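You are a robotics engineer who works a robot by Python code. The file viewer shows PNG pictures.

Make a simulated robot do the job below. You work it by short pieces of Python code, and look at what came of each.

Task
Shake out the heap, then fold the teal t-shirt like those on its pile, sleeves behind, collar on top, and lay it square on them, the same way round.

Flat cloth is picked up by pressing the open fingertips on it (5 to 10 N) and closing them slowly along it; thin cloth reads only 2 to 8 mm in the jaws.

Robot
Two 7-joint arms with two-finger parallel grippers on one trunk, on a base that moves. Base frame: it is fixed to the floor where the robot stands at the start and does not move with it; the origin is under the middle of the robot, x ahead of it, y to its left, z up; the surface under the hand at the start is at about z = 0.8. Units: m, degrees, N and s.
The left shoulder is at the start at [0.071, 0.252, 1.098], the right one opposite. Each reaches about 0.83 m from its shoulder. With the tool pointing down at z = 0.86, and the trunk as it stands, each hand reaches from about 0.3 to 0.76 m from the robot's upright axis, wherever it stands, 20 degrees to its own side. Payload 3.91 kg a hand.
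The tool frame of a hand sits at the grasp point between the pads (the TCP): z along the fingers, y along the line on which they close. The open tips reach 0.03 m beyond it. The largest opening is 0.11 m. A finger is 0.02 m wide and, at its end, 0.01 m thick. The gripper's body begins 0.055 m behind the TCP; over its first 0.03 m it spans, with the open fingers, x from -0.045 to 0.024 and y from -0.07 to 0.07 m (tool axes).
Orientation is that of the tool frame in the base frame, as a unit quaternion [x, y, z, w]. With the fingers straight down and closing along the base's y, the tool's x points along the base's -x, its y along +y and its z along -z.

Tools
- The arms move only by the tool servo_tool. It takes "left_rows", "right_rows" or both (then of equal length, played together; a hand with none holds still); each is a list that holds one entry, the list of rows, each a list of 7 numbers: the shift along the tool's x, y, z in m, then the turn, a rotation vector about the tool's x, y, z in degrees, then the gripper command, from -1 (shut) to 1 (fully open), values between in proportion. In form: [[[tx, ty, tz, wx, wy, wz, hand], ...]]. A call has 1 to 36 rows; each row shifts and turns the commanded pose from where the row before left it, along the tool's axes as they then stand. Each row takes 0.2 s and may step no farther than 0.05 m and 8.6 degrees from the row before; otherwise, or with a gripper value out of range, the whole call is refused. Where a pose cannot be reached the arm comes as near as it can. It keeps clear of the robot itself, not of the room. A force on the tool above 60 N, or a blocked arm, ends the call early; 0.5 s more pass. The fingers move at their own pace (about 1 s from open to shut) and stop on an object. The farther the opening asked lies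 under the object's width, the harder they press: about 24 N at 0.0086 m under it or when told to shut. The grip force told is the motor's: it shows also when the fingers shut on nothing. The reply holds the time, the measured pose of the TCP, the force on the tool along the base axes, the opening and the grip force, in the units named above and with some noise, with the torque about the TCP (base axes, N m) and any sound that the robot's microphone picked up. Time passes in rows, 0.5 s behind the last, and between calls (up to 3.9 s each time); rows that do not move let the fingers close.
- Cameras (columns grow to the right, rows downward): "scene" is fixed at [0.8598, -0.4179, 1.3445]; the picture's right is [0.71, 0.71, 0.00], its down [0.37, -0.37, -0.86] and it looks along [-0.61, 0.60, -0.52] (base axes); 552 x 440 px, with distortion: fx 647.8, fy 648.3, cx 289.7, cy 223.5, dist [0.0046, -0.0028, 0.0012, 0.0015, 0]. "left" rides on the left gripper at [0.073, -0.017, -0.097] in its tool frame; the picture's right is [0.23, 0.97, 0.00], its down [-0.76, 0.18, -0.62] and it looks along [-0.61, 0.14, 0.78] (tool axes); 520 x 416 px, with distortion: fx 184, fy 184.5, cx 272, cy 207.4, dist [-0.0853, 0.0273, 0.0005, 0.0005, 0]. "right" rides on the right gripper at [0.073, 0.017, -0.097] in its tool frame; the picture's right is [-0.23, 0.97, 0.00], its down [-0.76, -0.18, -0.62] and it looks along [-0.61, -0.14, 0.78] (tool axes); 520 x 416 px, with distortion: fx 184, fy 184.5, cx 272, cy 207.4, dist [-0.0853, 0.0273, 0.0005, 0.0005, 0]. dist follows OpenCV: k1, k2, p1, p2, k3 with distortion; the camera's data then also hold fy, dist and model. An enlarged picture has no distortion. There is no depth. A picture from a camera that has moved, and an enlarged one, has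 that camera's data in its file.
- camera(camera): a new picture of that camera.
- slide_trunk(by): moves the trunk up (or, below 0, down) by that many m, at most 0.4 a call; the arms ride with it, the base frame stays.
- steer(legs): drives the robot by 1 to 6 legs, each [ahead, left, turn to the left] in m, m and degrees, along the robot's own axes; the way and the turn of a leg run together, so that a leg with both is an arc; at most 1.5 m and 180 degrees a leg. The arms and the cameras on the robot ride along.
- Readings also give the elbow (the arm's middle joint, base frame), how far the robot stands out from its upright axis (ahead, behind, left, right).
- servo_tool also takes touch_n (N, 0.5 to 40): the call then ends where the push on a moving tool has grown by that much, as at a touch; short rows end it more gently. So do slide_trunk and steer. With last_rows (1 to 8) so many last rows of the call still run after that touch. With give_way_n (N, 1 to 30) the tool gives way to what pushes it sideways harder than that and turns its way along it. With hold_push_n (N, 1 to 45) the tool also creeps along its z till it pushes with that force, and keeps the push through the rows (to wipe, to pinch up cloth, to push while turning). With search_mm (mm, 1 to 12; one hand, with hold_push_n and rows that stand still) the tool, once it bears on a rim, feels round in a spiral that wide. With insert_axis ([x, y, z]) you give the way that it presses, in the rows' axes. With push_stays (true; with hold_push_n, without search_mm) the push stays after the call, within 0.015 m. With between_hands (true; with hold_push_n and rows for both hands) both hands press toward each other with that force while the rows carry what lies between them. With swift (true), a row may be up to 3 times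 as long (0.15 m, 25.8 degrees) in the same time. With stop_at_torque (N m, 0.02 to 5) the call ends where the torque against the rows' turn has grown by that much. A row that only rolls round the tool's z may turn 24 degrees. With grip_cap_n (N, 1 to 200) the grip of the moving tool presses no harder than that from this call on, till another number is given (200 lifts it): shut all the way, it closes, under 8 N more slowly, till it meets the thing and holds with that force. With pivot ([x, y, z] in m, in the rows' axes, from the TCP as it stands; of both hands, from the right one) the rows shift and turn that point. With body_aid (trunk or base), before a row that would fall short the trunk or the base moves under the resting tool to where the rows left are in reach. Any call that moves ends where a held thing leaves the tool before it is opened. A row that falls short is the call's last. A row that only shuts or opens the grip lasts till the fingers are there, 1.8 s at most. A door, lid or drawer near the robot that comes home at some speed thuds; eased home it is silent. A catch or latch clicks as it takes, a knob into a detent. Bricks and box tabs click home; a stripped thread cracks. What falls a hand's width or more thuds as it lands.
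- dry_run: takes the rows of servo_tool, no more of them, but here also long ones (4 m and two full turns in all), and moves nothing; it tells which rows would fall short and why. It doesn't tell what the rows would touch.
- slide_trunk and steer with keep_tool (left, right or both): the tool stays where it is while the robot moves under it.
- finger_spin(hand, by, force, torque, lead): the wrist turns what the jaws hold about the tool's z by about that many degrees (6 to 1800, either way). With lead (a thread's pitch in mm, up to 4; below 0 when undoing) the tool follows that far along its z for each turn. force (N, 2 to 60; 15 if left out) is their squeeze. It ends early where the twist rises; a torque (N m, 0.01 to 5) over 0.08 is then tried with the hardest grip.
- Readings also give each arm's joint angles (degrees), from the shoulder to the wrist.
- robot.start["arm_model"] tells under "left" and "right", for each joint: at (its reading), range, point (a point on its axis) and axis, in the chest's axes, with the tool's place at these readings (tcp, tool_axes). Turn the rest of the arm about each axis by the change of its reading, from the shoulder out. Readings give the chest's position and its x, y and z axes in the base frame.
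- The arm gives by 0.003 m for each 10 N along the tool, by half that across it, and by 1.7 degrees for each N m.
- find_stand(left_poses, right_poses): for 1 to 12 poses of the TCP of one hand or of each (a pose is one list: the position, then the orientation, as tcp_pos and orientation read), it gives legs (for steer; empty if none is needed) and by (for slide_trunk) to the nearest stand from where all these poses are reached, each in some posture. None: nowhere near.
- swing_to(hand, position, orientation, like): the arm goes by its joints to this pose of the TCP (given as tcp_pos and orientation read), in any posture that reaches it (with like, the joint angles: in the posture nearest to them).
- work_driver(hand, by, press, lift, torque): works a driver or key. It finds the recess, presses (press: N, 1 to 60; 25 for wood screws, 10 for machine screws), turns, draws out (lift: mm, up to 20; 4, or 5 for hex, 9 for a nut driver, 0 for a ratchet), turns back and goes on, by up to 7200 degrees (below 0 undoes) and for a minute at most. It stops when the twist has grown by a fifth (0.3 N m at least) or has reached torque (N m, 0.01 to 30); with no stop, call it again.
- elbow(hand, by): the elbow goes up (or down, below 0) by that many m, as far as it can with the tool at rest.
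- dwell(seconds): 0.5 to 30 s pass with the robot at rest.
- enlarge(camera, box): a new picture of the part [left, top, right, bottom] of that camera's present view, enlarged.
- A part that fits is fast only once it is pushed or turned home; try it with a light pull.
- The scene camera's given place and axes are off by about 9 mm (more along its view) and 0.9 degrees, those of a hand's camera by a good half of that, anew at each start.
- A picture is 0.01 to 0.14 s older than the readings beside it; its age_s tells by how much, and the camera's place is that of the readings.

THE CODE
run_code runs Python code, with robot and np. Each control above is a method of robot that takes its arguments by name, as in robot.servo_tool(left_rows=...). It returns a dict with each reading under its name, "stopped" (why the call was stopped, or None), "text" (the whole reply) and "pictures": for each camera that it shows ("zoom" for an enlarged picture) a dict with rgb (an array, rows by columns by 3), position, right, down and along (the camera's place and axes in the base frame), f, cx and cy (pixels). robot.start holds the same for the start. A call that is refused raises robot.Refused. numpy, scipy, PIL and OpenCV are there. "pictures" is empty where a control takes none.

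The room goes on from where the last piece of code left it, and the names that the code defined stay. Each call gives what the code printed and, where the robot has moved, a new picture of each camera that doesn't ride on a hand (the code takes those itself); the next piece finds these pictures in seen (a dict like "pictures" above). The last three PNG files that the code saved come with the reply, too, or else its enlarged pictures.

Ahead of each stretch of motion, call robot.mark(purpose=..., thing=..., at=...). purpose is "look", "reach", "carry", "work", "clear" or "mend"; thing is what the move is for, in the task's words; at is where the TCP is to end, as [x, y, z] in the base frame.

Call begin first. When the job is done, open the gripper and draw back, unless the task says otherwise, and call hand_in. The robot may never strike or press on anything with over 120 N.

Request:
begin()

```text
The code runs in /workdir/runs/start0.
t: 0.0
left_tcp_pos: [0.3914, 0.1854, 1.1389]
left_orientation: [0.0, 1.0, -0.005, 0.0]
left_contact_force: [0.0, 0.0, 0.0]
left_wrist_torque: [0.0, 0.0, 0.0]
left_finger_gap: 0.11
left_gripper_force: 0.1
left_joint angles: [155.2, 44.6, -89.4, 113.9, 124.0, -101.7, 73.2]
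left_elbow: [0.2818, 0.4638, 1.248]
right_tcp_pos: [0.4059, -0.1427, 1.1451]
right_orientation: [0.003, 1.0, 0.0, 0.001]
right_contact_force: [0.0, 0.0, 0.0]
right_wrist_torque: [0.0, 0.0, 0.0]
right_finger_gap: 0.11
right_gripper_force: 0.0
right_joint angles: [153.7, 36.4, -88.1, 108.3, -56.9, 101.4, -103.9]
right_elbow: [0.3078, -0.4251, 1.258]
trunk travel left (down, up): [-0.362, 0.152]
robot x, y, heading: [0.0007, 0.0014, -0.1]
stands out: [0.45, 0.3, 0.53, 0.49]
chest position: [0.054, 0.0001, 1.1083]
chest axes: [[0.8669, 0.0, -0.4985], [0.0, 1.0, 0.0], [0.4985, 0.0, 0.8669]]
at 0 s; pictures: scene
```

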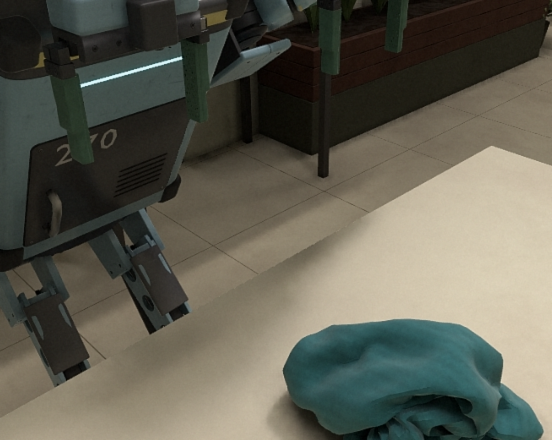

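```python
from PIL import Image
import json
print(robot.start.keys())
def save(p,name,scale=2):
    im=Image.fromarray(p['rgb']); im=im.resize((im.width*scale,im.height*scale),Image.LANCZOS); im.save(name)
L=robot.camera(camera='left'); R=robot.camera(camera='right')
pl=L['pictures']['left']; pr=R['pictures']['right']
save(pl,'l.png'); save(pr,'r.png')
for p in (pl,pr): print({k:v for k,v in p.items() if k!='rgb'})
print(robot.start['arm_model'])
print({k:v for k,v in robot.start['pictures']['scene'].items() if k!='rgb'})
```

```text
dict_keys(['stopped', 'text', 't', 'left_tcp_pos', 'left_orientation', 'left_contact_force', 'left_wrist_torque', 'left_finger_gap', 'left_gripper_force', 'left_joint angles', 'left_elbow', 'right_tcp_pos', 'right_orientation', 'right_contact_force', 'right_wrist_torque', 'right_finger_gap', 'right_gripper_force', 'right_joint angles', 'right_elbow', 'trunk travel left (down, up)', 'robot x, y, heading', 'stands out', 'chest position', 'chest axes', 'pictures', 'arm_model'])
{'position': array([0.3185, 0.1691, 1.2366]), 'right': array([-0.2285,  0.9736, -0.0098]), 'down': array([0.7627, 0.1852, 0.6196]), 'along': array([ 0.605 ,  0.1341, -0.7848]), 'f': 184.0, 'cx': 272.0, 'cy': 207.4, 'fy': 184.5, 'dist': array([-0.0853,  0.0273,  0.0005,  0.0005,  0.    ]), 'model': 'radial', 'age_s': 0.129}
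{'position': array([ 0.3329, -0.1258,  1.242 ]), 'right': array([ 2.320e-01,  9.727e-01, -3.000e-04]), 'down': array([ 0.7607, -0.1812,  0.6233]), 'along': array([ 0.6062, -0.1448, -0.782 ]), 'f': 184.0, 'cx': 272.0, 'cy': 207.4, 'fy': 184.5, 'dist': array([-0.0853,  0.0273,  0.0005,  0.0005,  0.    ]), 'model': 'radial', 'age_s': 0.129}
{'left': {'at': [155.22, 44.6, -89.43, 113.91, 124.03, -101.65, 73.24], 'range': [[-66.0, 170.0], [-23.0, 147.0], [-147.0, 147.0], [2.0, 144.0], [-164.0, 164.0], [-115.0, 115.0], [-172.0, 172.0]], 'point': [[0.02, 0.182, 0.0], [0.02, 0.252, 0.0], [0.0498, 0.3221, 0.0645], [0.1279, 0.4643, 0.2344], [0.1533, 0.3829, 0.2918], [0.1825, 0.1875, 0.3597], [0.2099, 0.187, 0.312]], 'axis': [[0.0, -1.0, 0.0], [-0.9079, 0.0, 0.4191], [-0.2984, -0.7021, -0.6465], [0.9108, -0.0071, -0.4127], [-0.1398, 0.9355, -0.3246], [-0.8316, -0.2889, -0.4744], [-0.4982, 0.0104, 0.867]], 'slides': [False, False, False, False, False, False, False], 'tcp': [0.2771, 0.1855, 0.1949], 'tool_axes': [[-0.867, -0.0006, -0.4982], [0.0047, 0.9999, -0.0093], [0.4982, -0.0104, -0.867]]}, 'right': {'at': [153.68, 36.36, -88.09, 108.3, -56.87, 101.42, -103.87], 'range': [[-66.0, 170.0], [-23.0, 147.0], [-147.0, 147.0], [2.0, 144.0], [-164.0, 164.0], [-115.0, 115.0], [-172.0, 172.0]], 'point': [[0.02, -0.182, 0.0], [0.02, -0.252, 0.0], [0.0557, -0.3112, 0.0721], [0.1458, -0.4252, 0.2566], [0.1689, -0.341, 0.311], [0.1917, -0.1425, 0.3719], [0.2192, -0.1425, 0.3243]], 'axis': [[0.0, -1.0, 0.0], [0.8963, 0.0, -0.4434], [0.3571, -0.5929, 0.7218], [-0.9046, -0.0268, 0.4254], [0.109, 0.9503, 0.2917], [-0.8395, 0.2451, -0.4849], [0.5001, 0.0, -0.8659]], 'slides': [False, False, False, False, False, False, False], 'tcp': [0.2867, -0.1425, 0.2074], 'tool_axes': [[-0.8659, 0.0055, -0.5001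], [0.0048, 1.0, 0.0028], [0.5001, 0.0, -0.8659]]}}
{'position': array([ 0.8598, -0.4179,  1.3445]), 'right': array([0.7054, 0.7088, 0.    ]), 'down': array([ 0.3669, -0.3651, -0.8556]), 'along': array([-0.6064,  0.6036, -0.5176]), 'f': 647.8, 'cx': 289.7, 'cy': 223.5, 'fy': 648.3, 'dist': array([ 0.0046, -0.0028,  0.0012,  0.0015,  0.    ]), 'model': 'radial', 'age_s': 0.111}
at 0 s; pictures: l.png, r.png
```

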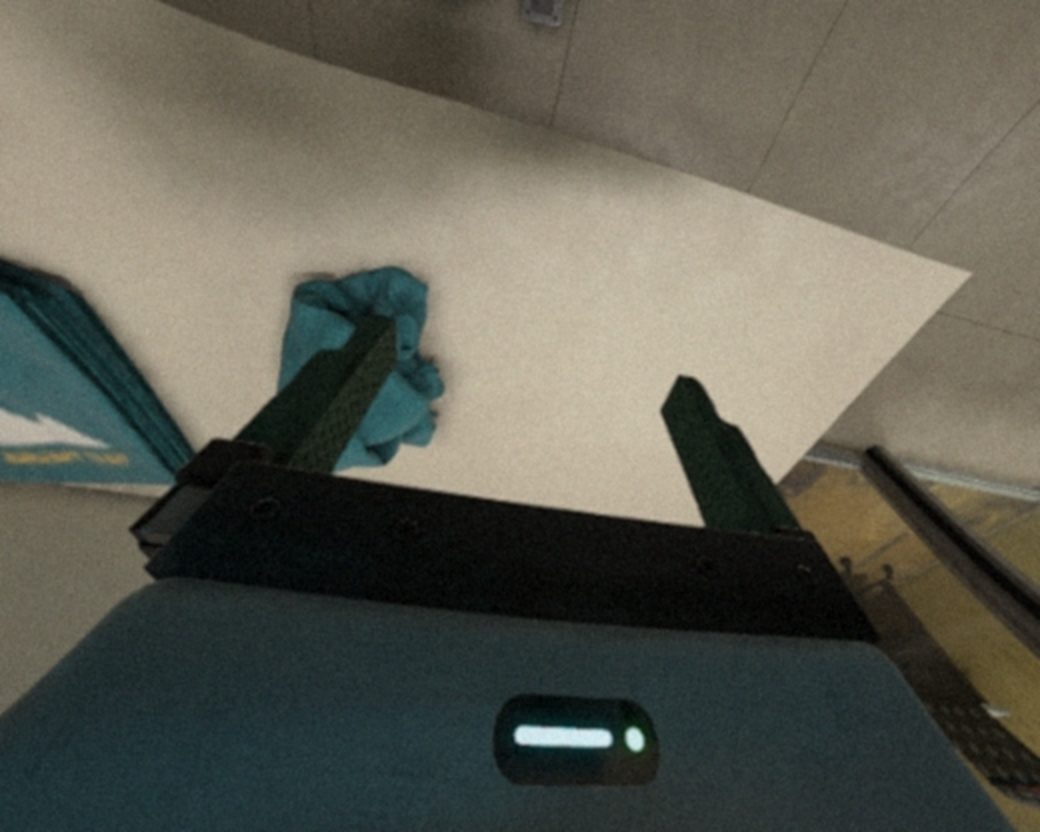

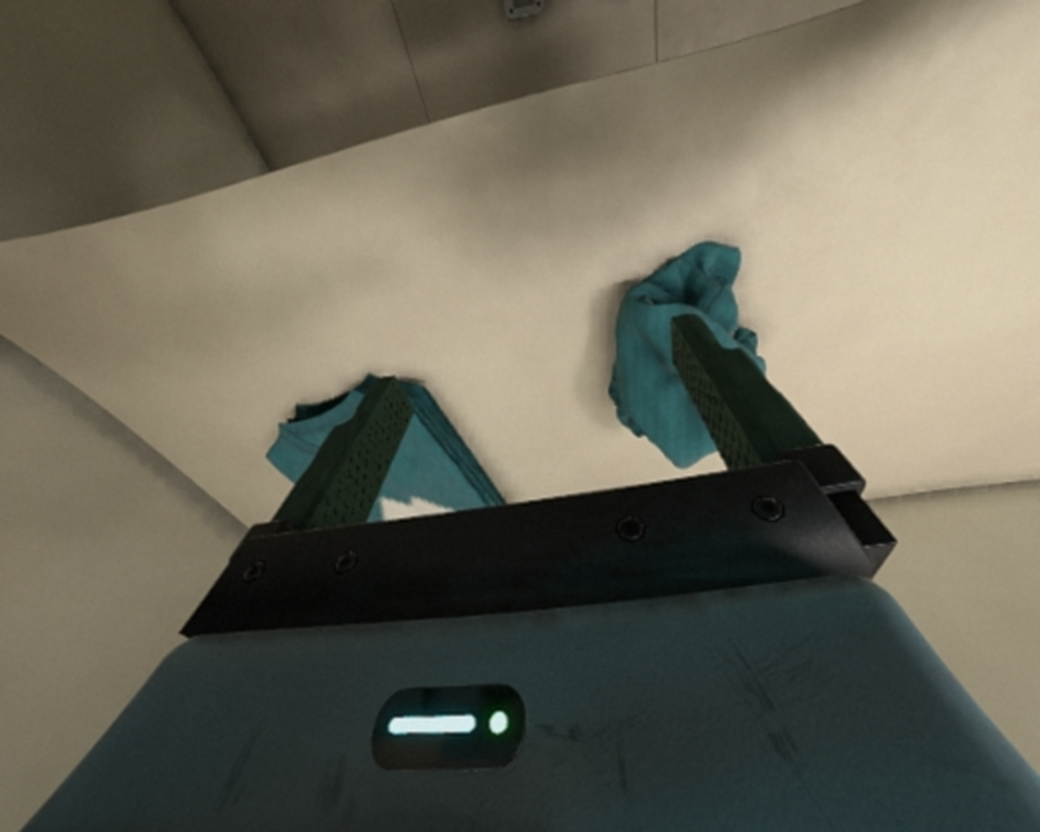

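```python
import cv2
from scipy.spatial.transform import Rotation as Rot
def camK(p):
    return np.array([[p['f'],0,p['cx']],[0,p.get('fy',p['f']),p['cy']],[0,0,1.]]), np.array(p.get('dist',np.zeros(5)),float)
def camR(p):
    M=np.array([p['right'],p['down'],p['along']],float)
    u,s,vt=np.linalg.svd(M); return u@vt
def proj(p,P):
    P=np.atleast_2d(np.array(P,float)); K,d=camK(p)
    c=(P-p['position'])@camR(p).T
    z=np.maximum(c[:,2],1e-6)
    x=c[:,0]/z; y=c[:,1]/z; r2=x*x+y*y
    k=1+d[0]*r2+d[1]*r2*r2+d[4]*r2**3
    xd=x*k+2*d[2]*x*y+d[3]*(r2+2*x*x); yd=y*k+d[2]*(r2+2*y*y)+2*d[3]*x*y
    uv=np.stack([K[0,0]*xd+K[0,2],K[1,1]*yd+K[1,2]],1)
    uv[(c[:,2]<=0.01)|(r2>6)]=-1e4
    return uv
def ray(p,u,v):
    K,d=camK(p)
    n=cv2.undistortPointsIter(np.array([[[u,v]]],float),K,d,None,None,(cv2.TERM_CRITERIA_COUNT|cv2.TERM_CRITERIA_EPS,100,1e-9))[0,0]
    r=camR(p).T@np.array([n[0],n[1],1.]); return r/np.linalg.norm(r)
def hit(p,u,v,z=0.8):
    r=ray(p,u,v); o=np.array(p['position']); return o+r*(z-o[2])/r[2]
def tri(obs):
    A=np.zeros((3,3)); b=np.zeros(3)
    for p,u,v in obs:
        r=ray(p,u,v); M=np.eye(3)-np.outer(r,r); A+=M; b+=M@np.array(p['position'])
    X=np.linalg.solve(A,b)
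    return X,[round(float(np.linalg.norm(np.cross(ray(p,u,v),X-p['position']))),4) for p,u,v in obs]
def ortho(p,xr=(0.15,1.1),yr=(-0.9,0.8),z=0.8,res=0.0015,grid=0.1,gain=1.0):
    xs=np.arange(xr[1],xr[0],-res); ys=np.arange(yr[1],yr[0],-res)
    Y,X=np.meshgrid(ys,xs); P=np.stack([X.ravel(),Y.ravel(),np.full(X.size,z)],1)
    uv=proj(p,P).astype(np.float32)
    im=cv2.remap(p['rgb'],uv[:,0].reshape(X.shape),uv[:,1].reshape(X.shape),cv2.INTER_CUBIC)
    im=np.clip(im.astype(float)*gain,0,255).astype(np.uint8)
    if grid:
        ov=im.copy()
        for x in np.arange(np.ceil(xr[0]/grid)*grid,xr[1],grid):
            r=int(round((xr[1]-x)/res)); cv2.line(ov,(0,r),(im.shape[1],r),(255,255,0),1); cv2.putText(im,'%.2f'%x,(2,r-2),0,0.4,(255,0,0),1);cv2.putText(ov,'%.2f'%x,(2,r-2),0,0.4,(255,0,0),1)
        for y in np.arange(np.ceil(yr[0]/grid)*grid,yr[1],grid):
            c=int(round((yr[1]-y)/res)); cv2.line(ov,(c,0),(c,im.shape[0]),(255,255,0),1); cv2.putText(im,'%.2f'%y,(c+2,12),0,0.4,(255,0,0),1);cv2.putText(ov,'%.2f'%y,(c+2,12),0,0.4,(255,0,0),1)
        im=cv2.addWeighted(im,0.75,ov,0.25,0)
    return im
def sv(im,name): Image.fromarray(im).save(name)
ps=robot.start['pictures']['scene']
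sv(ortho(pl),'ol.png'); sv(ortho(pr),'or.png'); sv(ortho(ps),'os.png')
```

```text
at 0 s; pictures: ol.png, or.png, os.png
```

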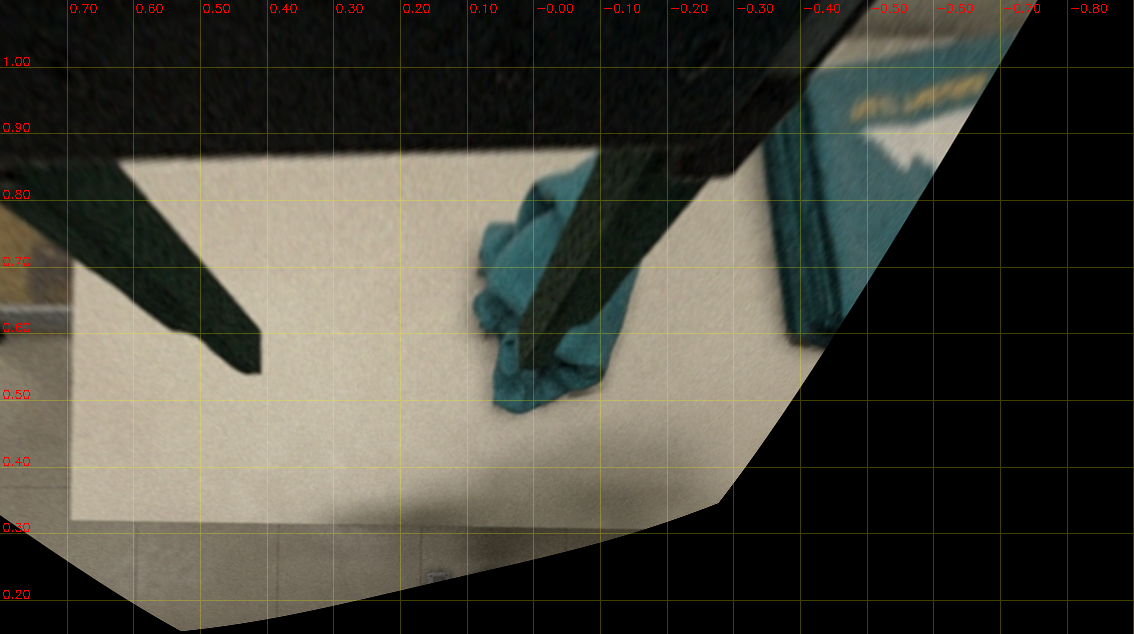

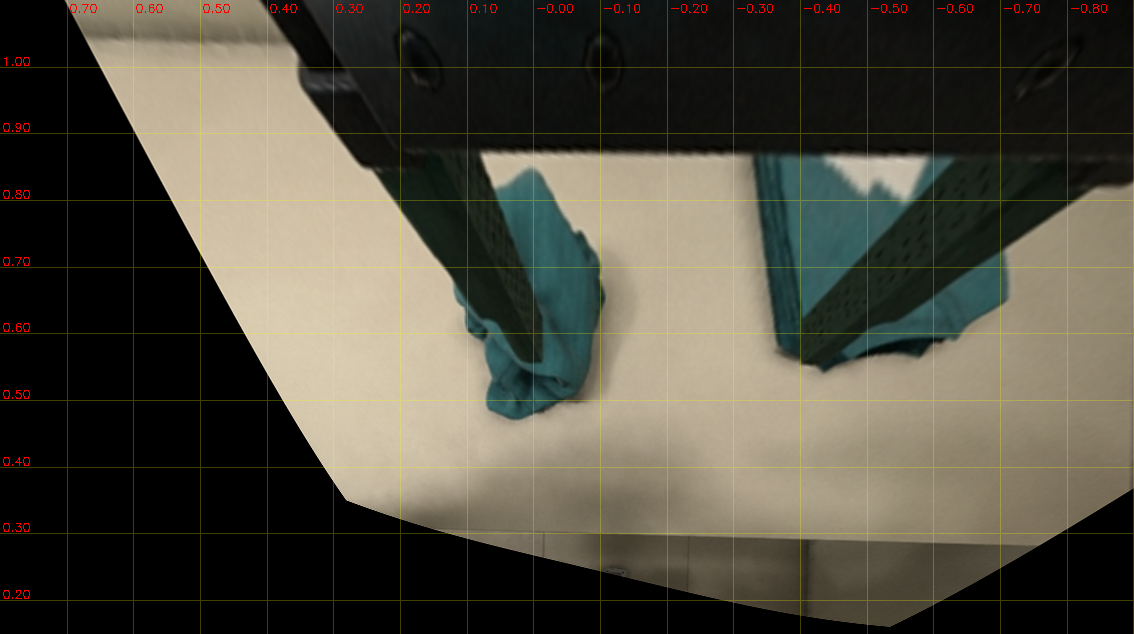

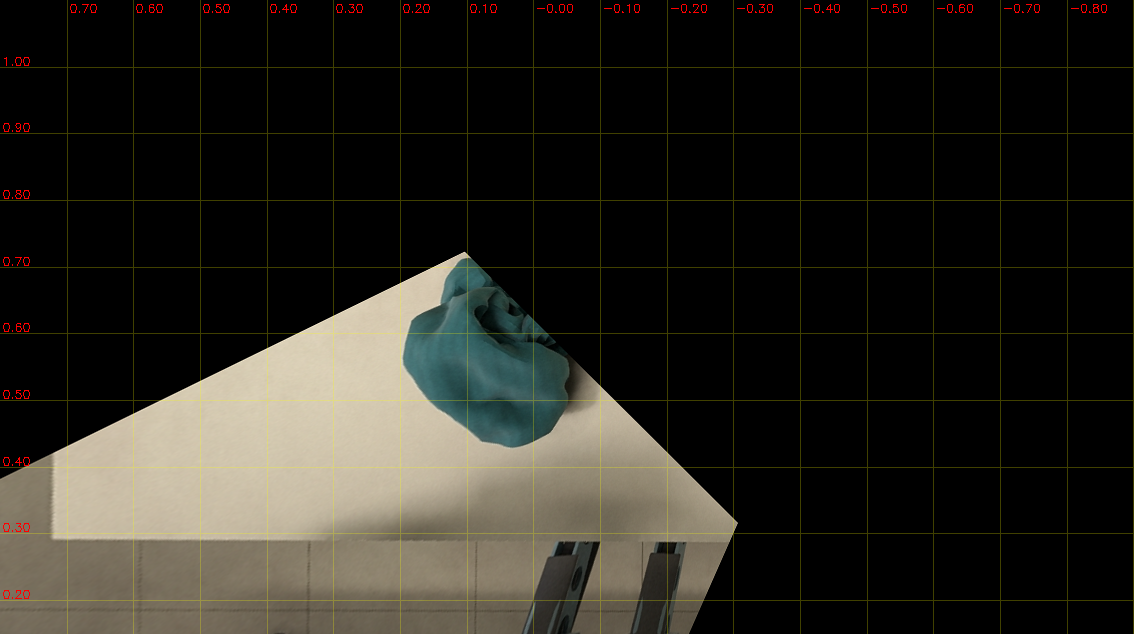

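```python
z1=robot.enlarge(camera='left',box=[120,115,250,245])['pictures']['zoom']
z2=robot.enlarge(camera='right',box=[280,110,410,240])['pictures']['zoom']
z3=robot.enlarge(camera='scene',box=[270,290,552,440])['pictures']['zoom']
for z in (z1,z2,z3): print(z['rgb'].shape,{k:v for k,v in z.items() if k!='rgb'})
```

```text
(417, 520, 3) {'position': array([0.3185, 0.1691, 1.2366]), 'right': array([-0.2285,  0.9736, -0.0098]), 'down': array([0.7627, 0.1852, 0.6196]), 'along': array([ 0.605 ,  0.1341, -0.7848]), 'f': 557.3, 'cx': 538.7, 'cy': 297.5, 'age_s': 0.129}
(417, 520, 3) {'position': array([ 0.3329, -0.1258,  1.242 ]), 'right': array([ 2.320e-01,  9.727e-01, -3.000e-04]), 'down': array([ 0.7607, -0.1812,  0.6233]), 'along': array([ 0.6062, -0.1448, -0.782 ]), 'f': 560.9, 'cx': 25.0, 'cy': 313.8, 'age_s': 0.129}
(443, 552, 3) {'position': array([ 0.8598, -0.4179,  1.3445]), 'right': array([0.7054, 0.7088, 0.    ]), 'down': array([ 0.3669, -0.3651, -0.8556]), 'along': array([-0.6064,  0.6036, -0.5176]), 'f': 1271.0, 'cx': 38.7, 'cy': -14.6, 'age_s': 0.111}
at 0 s; pictures: 004_zoom.png, 005_zoom.png, 006_zoom.png
```

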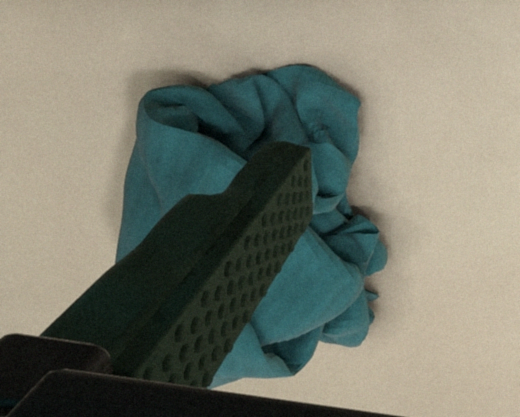

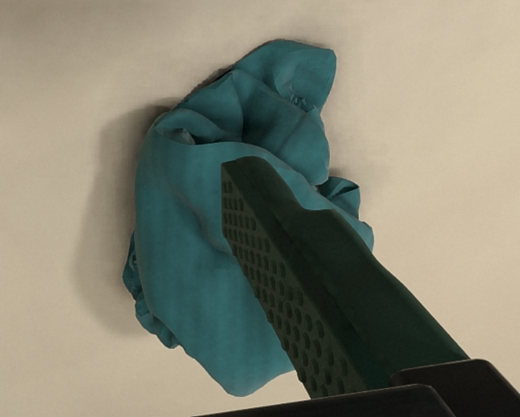

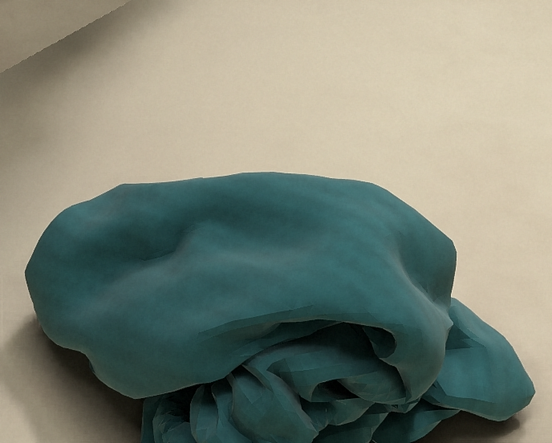

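```python
z4=robot.enlarge(camera='left',box=[0,120,130,260])['pictures']['zoom']
z5=robot.enlarge(camera='right',box=[125,165,265,275])['pictures']['zoom']
```

```text
at 0 s; pictures: 007_zoom.png, 008_zoom.png
```

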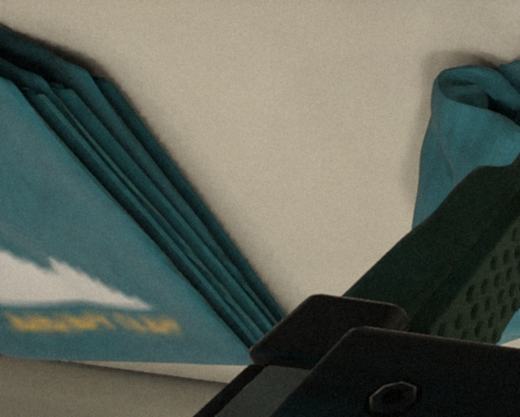

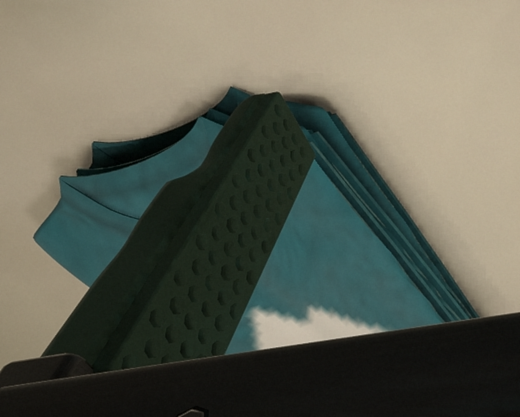

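```python
def mosaic(cam,box,n=(2,2)):
    # tiles of enlarged pictures, merged into one undistorted picture
    l,t,r,b=box; tiles=[]
    for i in range(n[0]):
        for j in range(n[1]):
            bx=[l+(r-l)*i/n[0],t+(b-t)*j/n[1],l+(r-l)*(i+1)/n[0],t+(b-t)*(j+1)/n[1]]
            bx=[max(0,int(bx[0]-3)),max(0,int(bx[1]-3)),min(int(bx[2]+3),552 if cam=='scene' else 520),min(int(bx[3]+3),440 if cam=='scene' else 416)]
            tiles.append(robot.enlarge(camera=cam,box=bx)['pictures']['zoom'])
    return tiles
def merge(tiles,maxw=1300,gain=1.0):
    lo=np.array([1e9,1e9]); hi=-lo
    for z in tiles:
        h,w=z['rgb'].shape[:2]
        lo=np.minimum(lo,[(0-z['cx'])/z['f'],(0-z['cy'])/z['f']]); hi=np.maximum(hi,[(w-z['cx'])/z['f'],(h-z['cy'])/z['f']])
    f=min(max(z['f'] for z in tiles),maxw/max(hi-lo))
    W,H=((hi-lo)*f).astype(int); cx,cy=-lo*f
    out=np.zeros((H,W,3),np.uint8)
    for z in tiles:
        s=f/z['f']; M=np.array([[s,0,cx-s*z['cx']],[0,s,cy-s*z['cy']]])
        src=z['rgb']
        if s<0.8: src=cv2.GaussianBlur(src,(0,0),0.4/s)
        im=cv2.warpAffine(src,M,(W,H),flags=cv2.INTER_CUBIC,borderMode=cv2.BORDER_REPLICATE); m=cv2.warpAffine(np.ones(src.shape[:2],np.uint8),M,(W,H),flags=cv2.INTER_NEAREST)
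        out[m>0]=im[m>0]
    p={k:tiles[0][k] for k in ('position','right','down','along')}; p.update(f=f,cx=cx,cy=cy,rgb=out)
    return p
def bright(im,g=0.7): return (255*(im/255.)**g).astype(np.uint8)
ml=merge(mosaic('left',[130,125,230,240])); mr=merge(mosaic('right',[295,112,395,240])); ms=merge(mosaic('scene',[275,305,552,440],(3,2)))
sv(bright(ml['rgb']),'a.png'); sv(bright(mr['rgb']),'b.png'); sv(bright(ms['rgb']),'c.png')
```

```text
at 0 s; pictures: a.png, b.png, c.png
```

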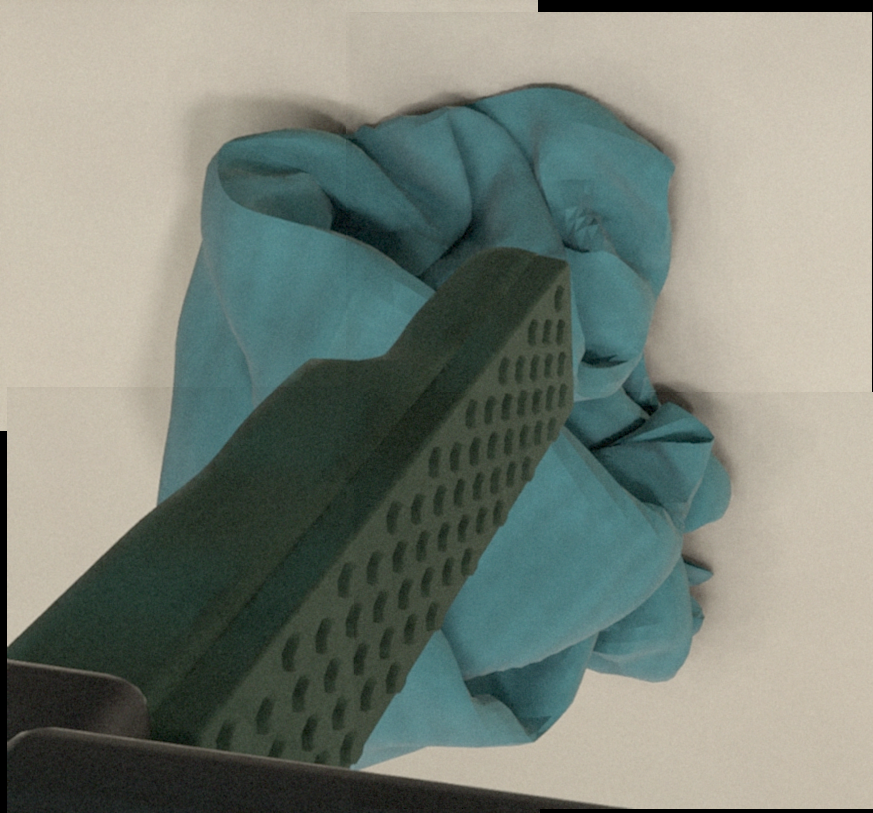

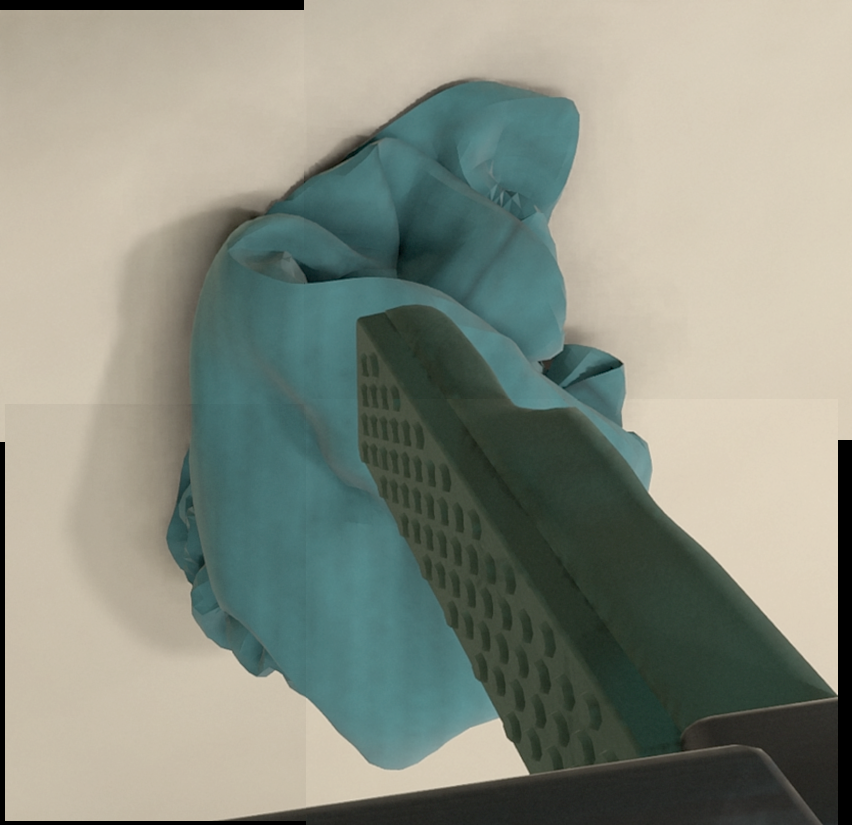

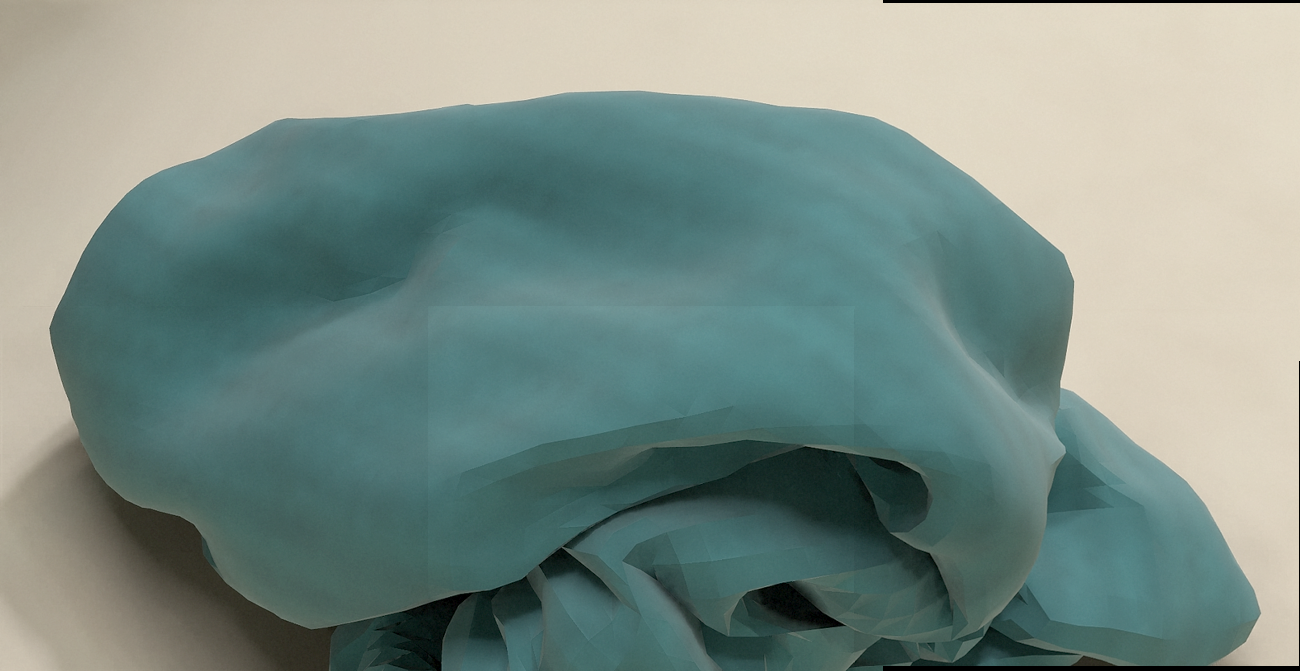

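```python
print(tri([(ml,218,175),(mr,228,250)]))
print(tri([(ml,218,175),(mr,228,250),(ms,50,328)]))
print(tri([(ml,672,162),(mr,575,100)]))
print(tri([(ml,582,228),(mr,510,200)]))
print(tri([(ml,712,440),(mr,622,365)]))
print(tri([(ml,450,108),(mr,380,140)]))
# table corner
print(tri([(pl,971/2,273/2),(ps,492,146.5)]))
from scipy.spatial.transform import Slerp, RotationSpline
from scipy.interpolate import PchipInterpolator, CubicSpline
S=dict(robot.start)
GR={'left':1.0,'right':1.0}
def upd(r):
    for k,v in r.items():
        if k not in('pictures',): S[k]=v
    return r
def pose(h): return np.array(S[h+'_tcp_pos'],float),Rot.from_quat(S[h+'_orientation'])
R0=Rot.from_quat([0,1,0,0])
def ori(yaw=0,pitch=0,roll=0):
    # pitch 0: fingers down; 90: level, toward heading yaw; roll: about the tool's z
    return Rot.from_euler('z',yaw,degrees=True)*Rot.from_euler('y',-pitch,degrees=True)*R0*Rot.from_euler('z',roll,degrees=True)
def g_of(gap): return float(np.clip(gap/0.055-1,-1,1))
def rel_rows(p0,r0,poses):
    rows=[]; p,r=p0,r0
    for q,s,g in poses:
        rows.append([*map(float,r.inv().apply(q-p)),*map(float,np.degrees((r.inv()*s).as_rotvec())),float(np.clip(g,-1,1))]); p,r=q,s
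    return rows
def plan(wps,v=0.04,w=7.5,n=None,ease=True,start=None):
    # wps: {hand:[(pos,rot,grip),...]}, the same count for both hands; returns poses per row
    hs=list(wps); m=len(wps[hs[0]])
    P={};Q={};G={}
    for h in hs:
        p,r=pose(h) if start is None else start[h][:2]
        P[h]=[p];Q[h]=[r];G[h]=[GR[h] if start is None else start[h][2]]
        for a,b,c in wps[h]:
            P[h].append(P[h][-1] if a is None else np.array(a,float)); Q[h].append(Q[h][-1] if b is None else b); G[h].append(G[h][-1] if c is None else c)
    d=[max(max(np.linalg.norm(P[h][i+1]-P[h][i])/v,np.degrees((Q[h][i].inv()*Q[h][i+1]).magnitude())/w,0.3) for h in hs) for i in range(m)]
    s=np.concatenate([[0],np.cumsum(d)])
    N=n or int(np.ceil(s[-1]+(1.5 if ease else 0)))
    while True:
        wts=np.ones(N)
        if ease and N>=4: wts[0]=0.5; wts[-1]=0.35; wts[-2]=0.75
        t=np.minimum(np.cumsum(wts)/wts.sum()*s[-1],s[-1]); out={}; ok=True
        for h in hs:
            pp=PchipInterpolator(s,np.array(P[h]))(t) if m>1 else np.array([P[h][0]+(P[h][1]-P[h][0])*x/s[-1] for x in t])
            rr=Slerp(s,Rot.concatenate(Q[h]))(t); gg=np.interp(t,s,G[h])
            out[h]=[(pp[i],rr[i],gg[i]) for i in range(N)]
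            R_=np.array(rel_rows(P[h][0],Q[h][0],out[h]))
            if np.linalg.norm(R_[:,:3],axis=1).max()>max(0.0495,v*1.2) or np.linalg.norm(R_[:,3:6],axis=1).max()>max(8.5,w*1.1): ok=False
        if ok: return out
        N+=1
def brief(r):
    print('t',r.get('t'),'stopped:',r.get('stopped'))
    for h in('left','right'):
        print(' ',h,np.round(S[h+'_tcp_pos'],4),'z',np.round(pose(h)[1].apply([0,0,1]),2),'y',np.round(pose(h)[1].apply([0,1,0]),2),'F',S[h+'_contact_force'],'gap',S[h+'_finger_gap'],'gf',S[h+'_gripper_force'],'q',S[h+'_joint angles'])
    extra=[l for l in r['text'].split('\n') if not any(l.startswith(k) for k in('t:','left_','right_','trunk travel','robot x','stands out','chest '))]
    if extra: print('  ',extra)
def play(out,quiet=False,**kw):
    hs=list(out); N=len(out[hs[0]]); i=0
    while i<N:
        j=min(N,i+36) if N-i<=36 or N-i>=48 else i+(N-i)//2
        a={h+'_rows':[rel_rows(*(pose(h) if i==0 else out[h][i-1][:2]),out[h][i:j])] for h in hs}
        r=upd(robot.servo_tool(**a,**kw))
        for h in hs: GR[h]=out[h][j-1][2]
        i=j
        if r['stopped']: break
    if not quiet: brief(r)
    return r
def go(left=None,right=None,v=0.04,w=7.5,n=None,ease=True,quiet=False,**kw):
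    wps={h:x for h,x in(('left',left),('right',right)) if x is not None}
    return play(plan(wps,v,w,n,ease),quiet,**kw)
def dry(left=None,right=None,v=0.04,w=7.5):
    wps={h:x for h,x in(('left',left),('right',right)) if x is not None}
    out=plan(wps,v,w)
    N=len(next(iter(out.values())))
    if N>36: out={h:[o[i] for i in np.unique(np.linspace(0,N-1,36).round().astype(int))] for h,o in out.items()}
    r=robot.dry_run(**{h+'_rows':[rel_rows(*pose(h),out[h])] for h in out}); print(N,'rows:',r['text'][:900]); return r
def cam(c):
    r=robot.camera(camera=c); upd(r); return r['pictures'][c]
r=dry(right=[([0.58,-0.01,0.9],ori(),1),([0.55,-0.02,1.2],ori(20,30),-1),([0.5,0.0,1.62],ori(40,90),-1)])
r=dry(left=[([0.58,-0.01,0.9],ori(),1),([0.55,-0.02,1.2],ori(-20,30),-1),([0.5,0.0,1.72],ori(-40,90),-1)])
for x in (0.7,0.8,0.9):
  for pt in (0,30,50):
    r=robot.find_stand(left_poses=[[x,0.2,0.83,*ori(0,pt).as_quat()]]); print(x,pt,r['text'][:200])
```

```text
(array([ 0.50339367, -0.06923299,  0.85337009]), [0.0098, 0.0098])
(array([ 0.49978081, -0.06811275,  0.86000047]), [0.0107, 0.0095, 0.0019])
(array([0.4874503 , 0.06552844, 0.81240982]), [0.0041, 0.0041])
(array([0.5131115 , 0.03852715, 0.82765346]), [0.0038, 0.0038])
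(array([0.59416272, 0.08886393, 0.82648457]), [0.003, 0.003])
(array([ 0.48236472, -0.00726352,  0.82138244]), [0.0044, 0.0044])
(array([0.32181581, 0.66645238, 0.82397418]), [0.0009, 0.0009])
40 rows: every row is in reach
45 rows: left hand would fall short: row 31, 32, 33, 34, 35, 36 (row 31: the arm would meet the robot's body; short by 0.026 m and 3.0 degrees; the last pose is in reach with the trunk moved by 0.15 m; with body_aid the robot looks for a place from which the rows are in reach)
0.7 0 legs: [[0.15, 0.0, 0.0]]
by: 0.0
0.7 30 legs: [[0.075, 0.0, 0.0]]
by: 0.0
0.7 50 legs: []
by: 0.0
0.8 0 legs: [[0.225, 0.0, 0.0]]
by: 0.0
0.8 30 legs: [[0.15, 0.0, 0.0]]
by: 0.0
0.8 50 legs: [[0.075, 0.0, 0.0]]
by: -0.1
0.9 0 legs: [[0.225, 0.0, 0.0], [0.0, 0.0, -15.0]]
by: 0.0
0.9 30 legs: [[0.225, -0.075, 0.0]]
by: 0.0
0.9 50 legs: [[0.225, 0.0, 0.0]]
by: 0.0
at 0 s; pictures: scene
```

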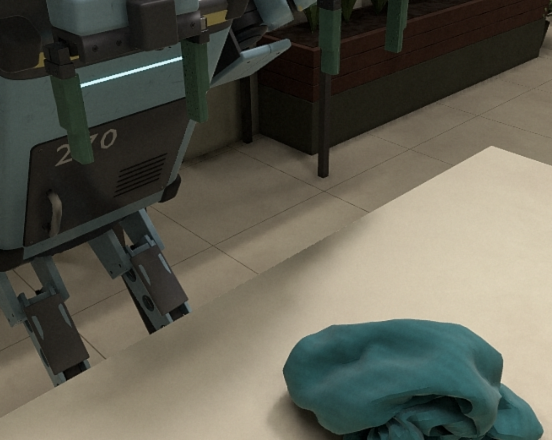

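```python
robot.mark(purpose='reach',thing='heap (teal t-shirt)',at=[0.55,-0.03,0.99])
go(right=[([0.55,-0.03,0.99],ori(0,10),1)])
p1=cam('right')
m1=merge(mosaic('right',[150,70,370,250],(3,2)))
sv(bright(m1['rgb']),'a.png'); save(p1,'b.png')
```

```text
t 2.1 stopped: None
  left [0.3915 0.1854 1.1389] z [ 0.   -0.01 -1.  ] y [ 0.    1.   -0.01] F [0.0, 0.3, 0.1] gap 0.11 gf 0.0 q [155.3, 44.6, -89.4, 113.9, 124.1, -101.7, 73.2]
  right [ 0.5503 -0.0298  0.9899] z [ 0.17 -0.   -0.99] y [ 0.  1. -0.] F [-0.1, -0.2, 0.5] gap 0.11 gf 0.0 q [136.8, 14.9, -99.2, 87.0, -82.7, 83.2, -108.8]
   ["right joints allow a turn about the tool's z of: [300.0, -60.0]"]
at 2 s; pictures: scene, a.png, b.png
```

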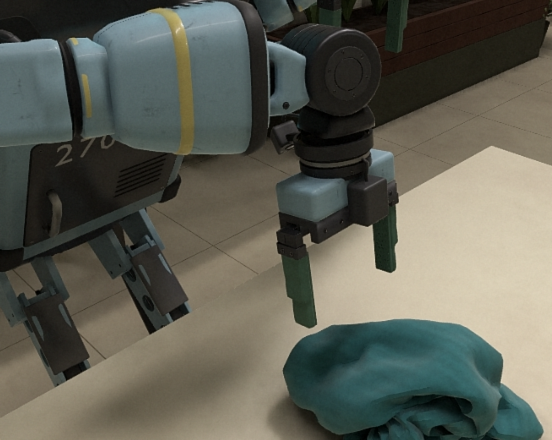

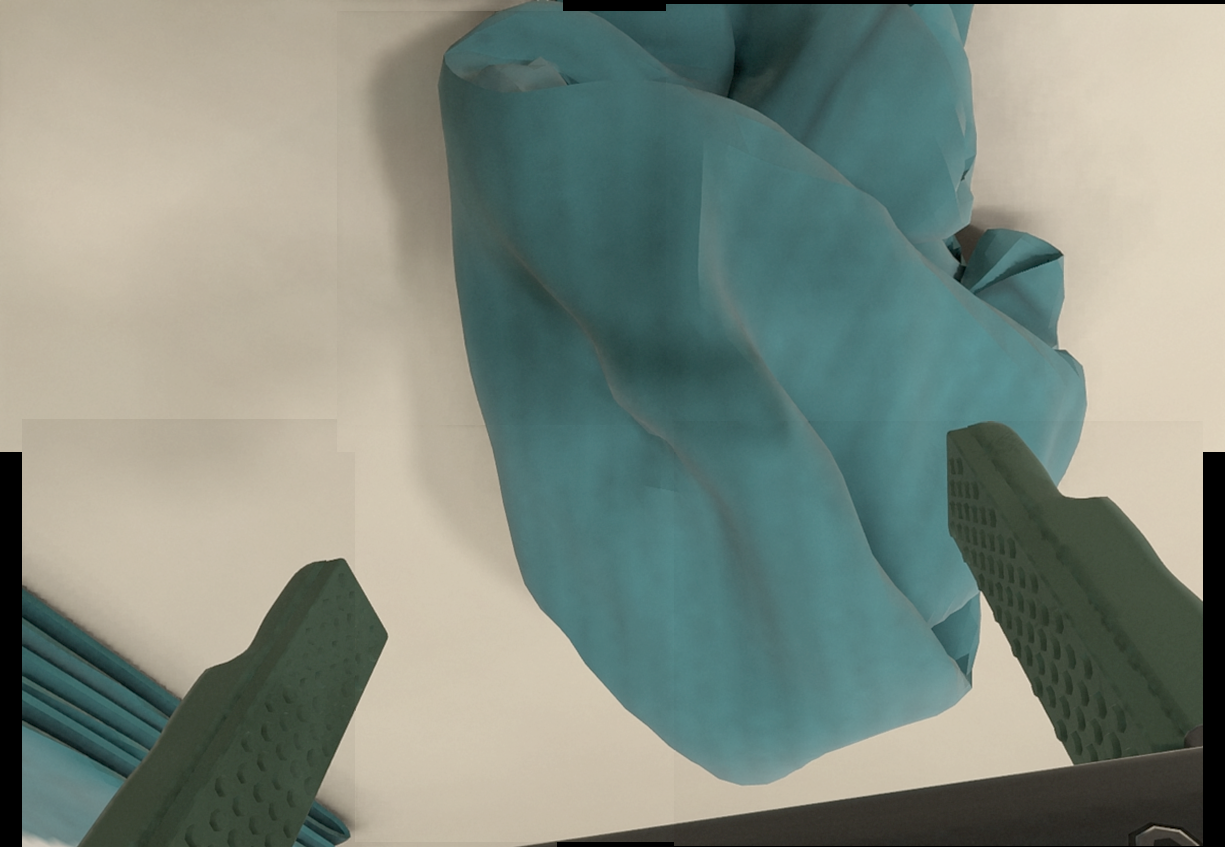

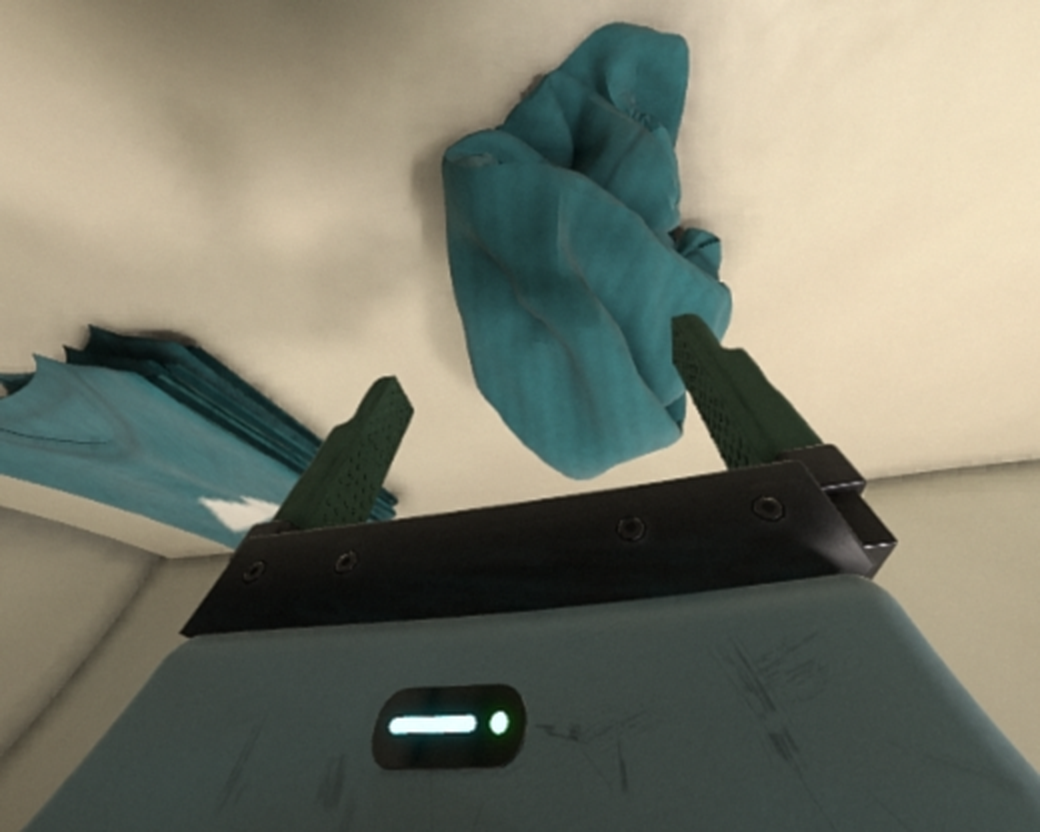

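```python
m1b=merge(mosaic('right',[210,5,370,140],(2,2)))
m1p=merge(mosaic('right',[0,150,210,290],(3,2)))
sv(bright(m1b['rgb']),'a.png'); sv(bright(m1p['rgb']),'b.png')
print(tri([(m1,445,68),(mr,228,250),(ms,50,328)]))
print(tri([(m1,445,68),(mr,228,250)]))
print(tri([(m1,1062,255),(mr,622,365)]))
print(tri([(m1,750,785),(mr,388,768)]))
print(tri([(m1,970,688),(ml,540,742)]))
```

```text
(array([ 0.4947576 , -0.06715085,  0.85501273]), [0.0027, 0.0045, 0.0025])
(array([ 0.49904524, -0.06901666,  0.83898249]), [0.0002, 0.0002])
(array([0.58996219, 0.08923957, 0.8258647 ]), [0.0015, 0.0015])
(array([ 0.70553501, -0.03470615,  0.92267504]), [0.0002, 0.0002])
(array([0.69937277, 0.04587024, 0.90603479]), [0.004, 0.004])
at 2 s; pictures: a.png, b.png
```

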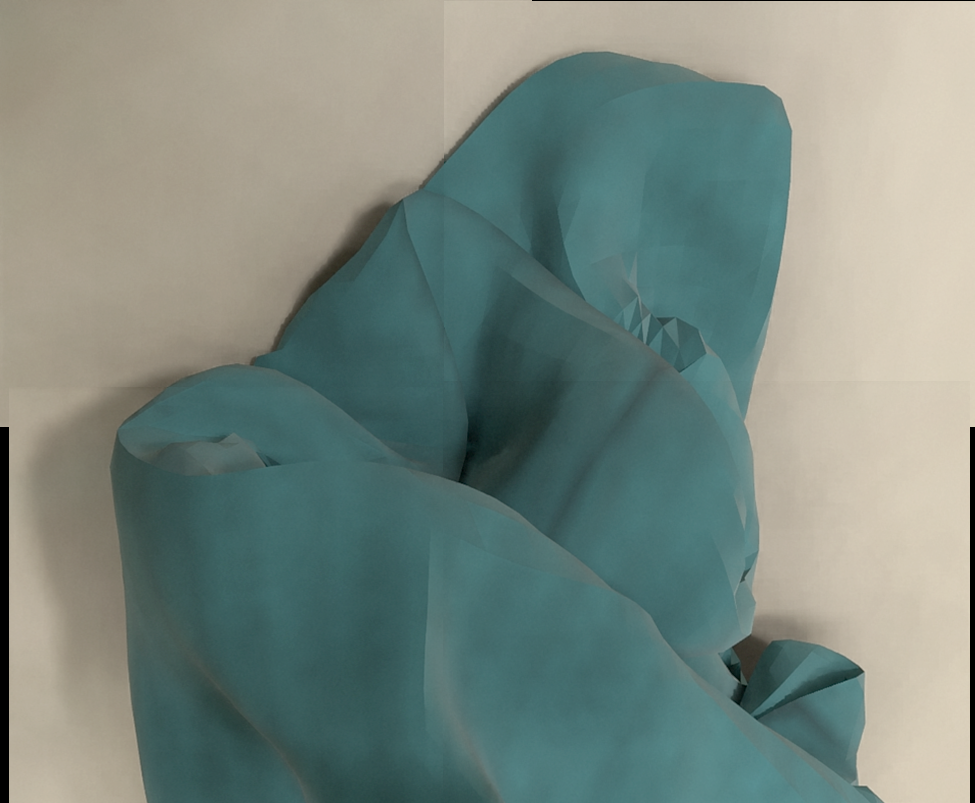

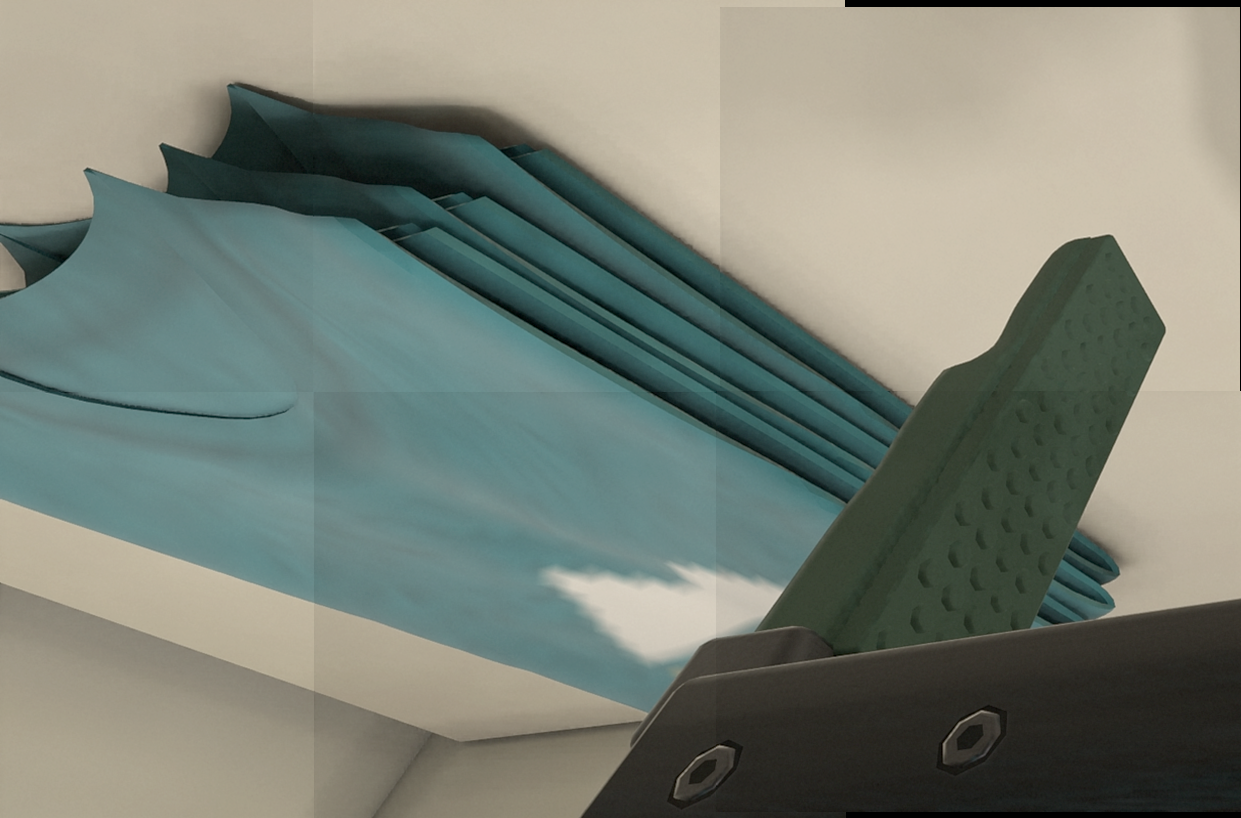

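```python
tg=[0.512,-0.062,0.85]
robot.mark(purpose='reach',thing='heap (teal t-shirt)',at=tg)
go(right=[([0.515,-0.06,0.92],ori(0,3),g_of(0.07)),(tg,ori(0,0),g_of(0.065))],v=0.03)
def grip(left=None,right=None,n=1,quiet=False,**kw):
    a={}
    for h,g in(('left',left),('right',right)):
        if g is not None: a[h+'_rows']=[[[0,0,0,0,0,0,g]]*n]; GR[h]=g
    r=upd(robot.servo_tool(**a,**kw))
    if not quiet: brief(r)
    return r
grip(right=-1)
save(cam('right'),'a.png')
```

```text
t 4.2 stopped: None
  left [0.3913 0.1854 1.1389] z [ 0.   -0.01 -1.  ] y [ 0.    1.   -0.01] F [-0.1, -0.1, 0.1] gap 0.11 gf 0.1 q [155.3, 44.6, -89.4, 113.8, 124.1, -101.7, 73.2]
  right [ 0.5129 -0.0619  0.8499] z [ 0.  0. -1.] y [-0.  1.  0.] F [0.0, -0.2, 1.1] gap 0.0661 gf 0.1 q [124.3, 19.8, -105.5, 93.2, -86.7, 75.5, -107.5]
   ["right joints allow a turn about the tool's z of: [280.0, -60.0]"]
t 5.9 stopped: None
  left [0.3914 0.1855 1.1389] z [ 0.   -0.01 -1.  ] y [ 0.    1.   -0.01] F [-0.2, -0.1, -0.1] gap 0.11 gf 0.1 q [155.3, 44.6, -89.4, 113.8, 124.1, -101.7, 73.2]
  right [ 0.5125 -0.0615  0.85  ] z [ 0.01  0.   -1.  ] y [-0.  1.  0.] F [0.2, 0.0, 0.9] gap 0.0065 gf 20.2 q [124.4, 19.8, -105.6, 93.5, -87.0, 75.5, -107.3]
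   ["right joints allow a turn about the tool's z of: [280.0, -60.0]"]
at 6 s; pictures: scene, a.png
```

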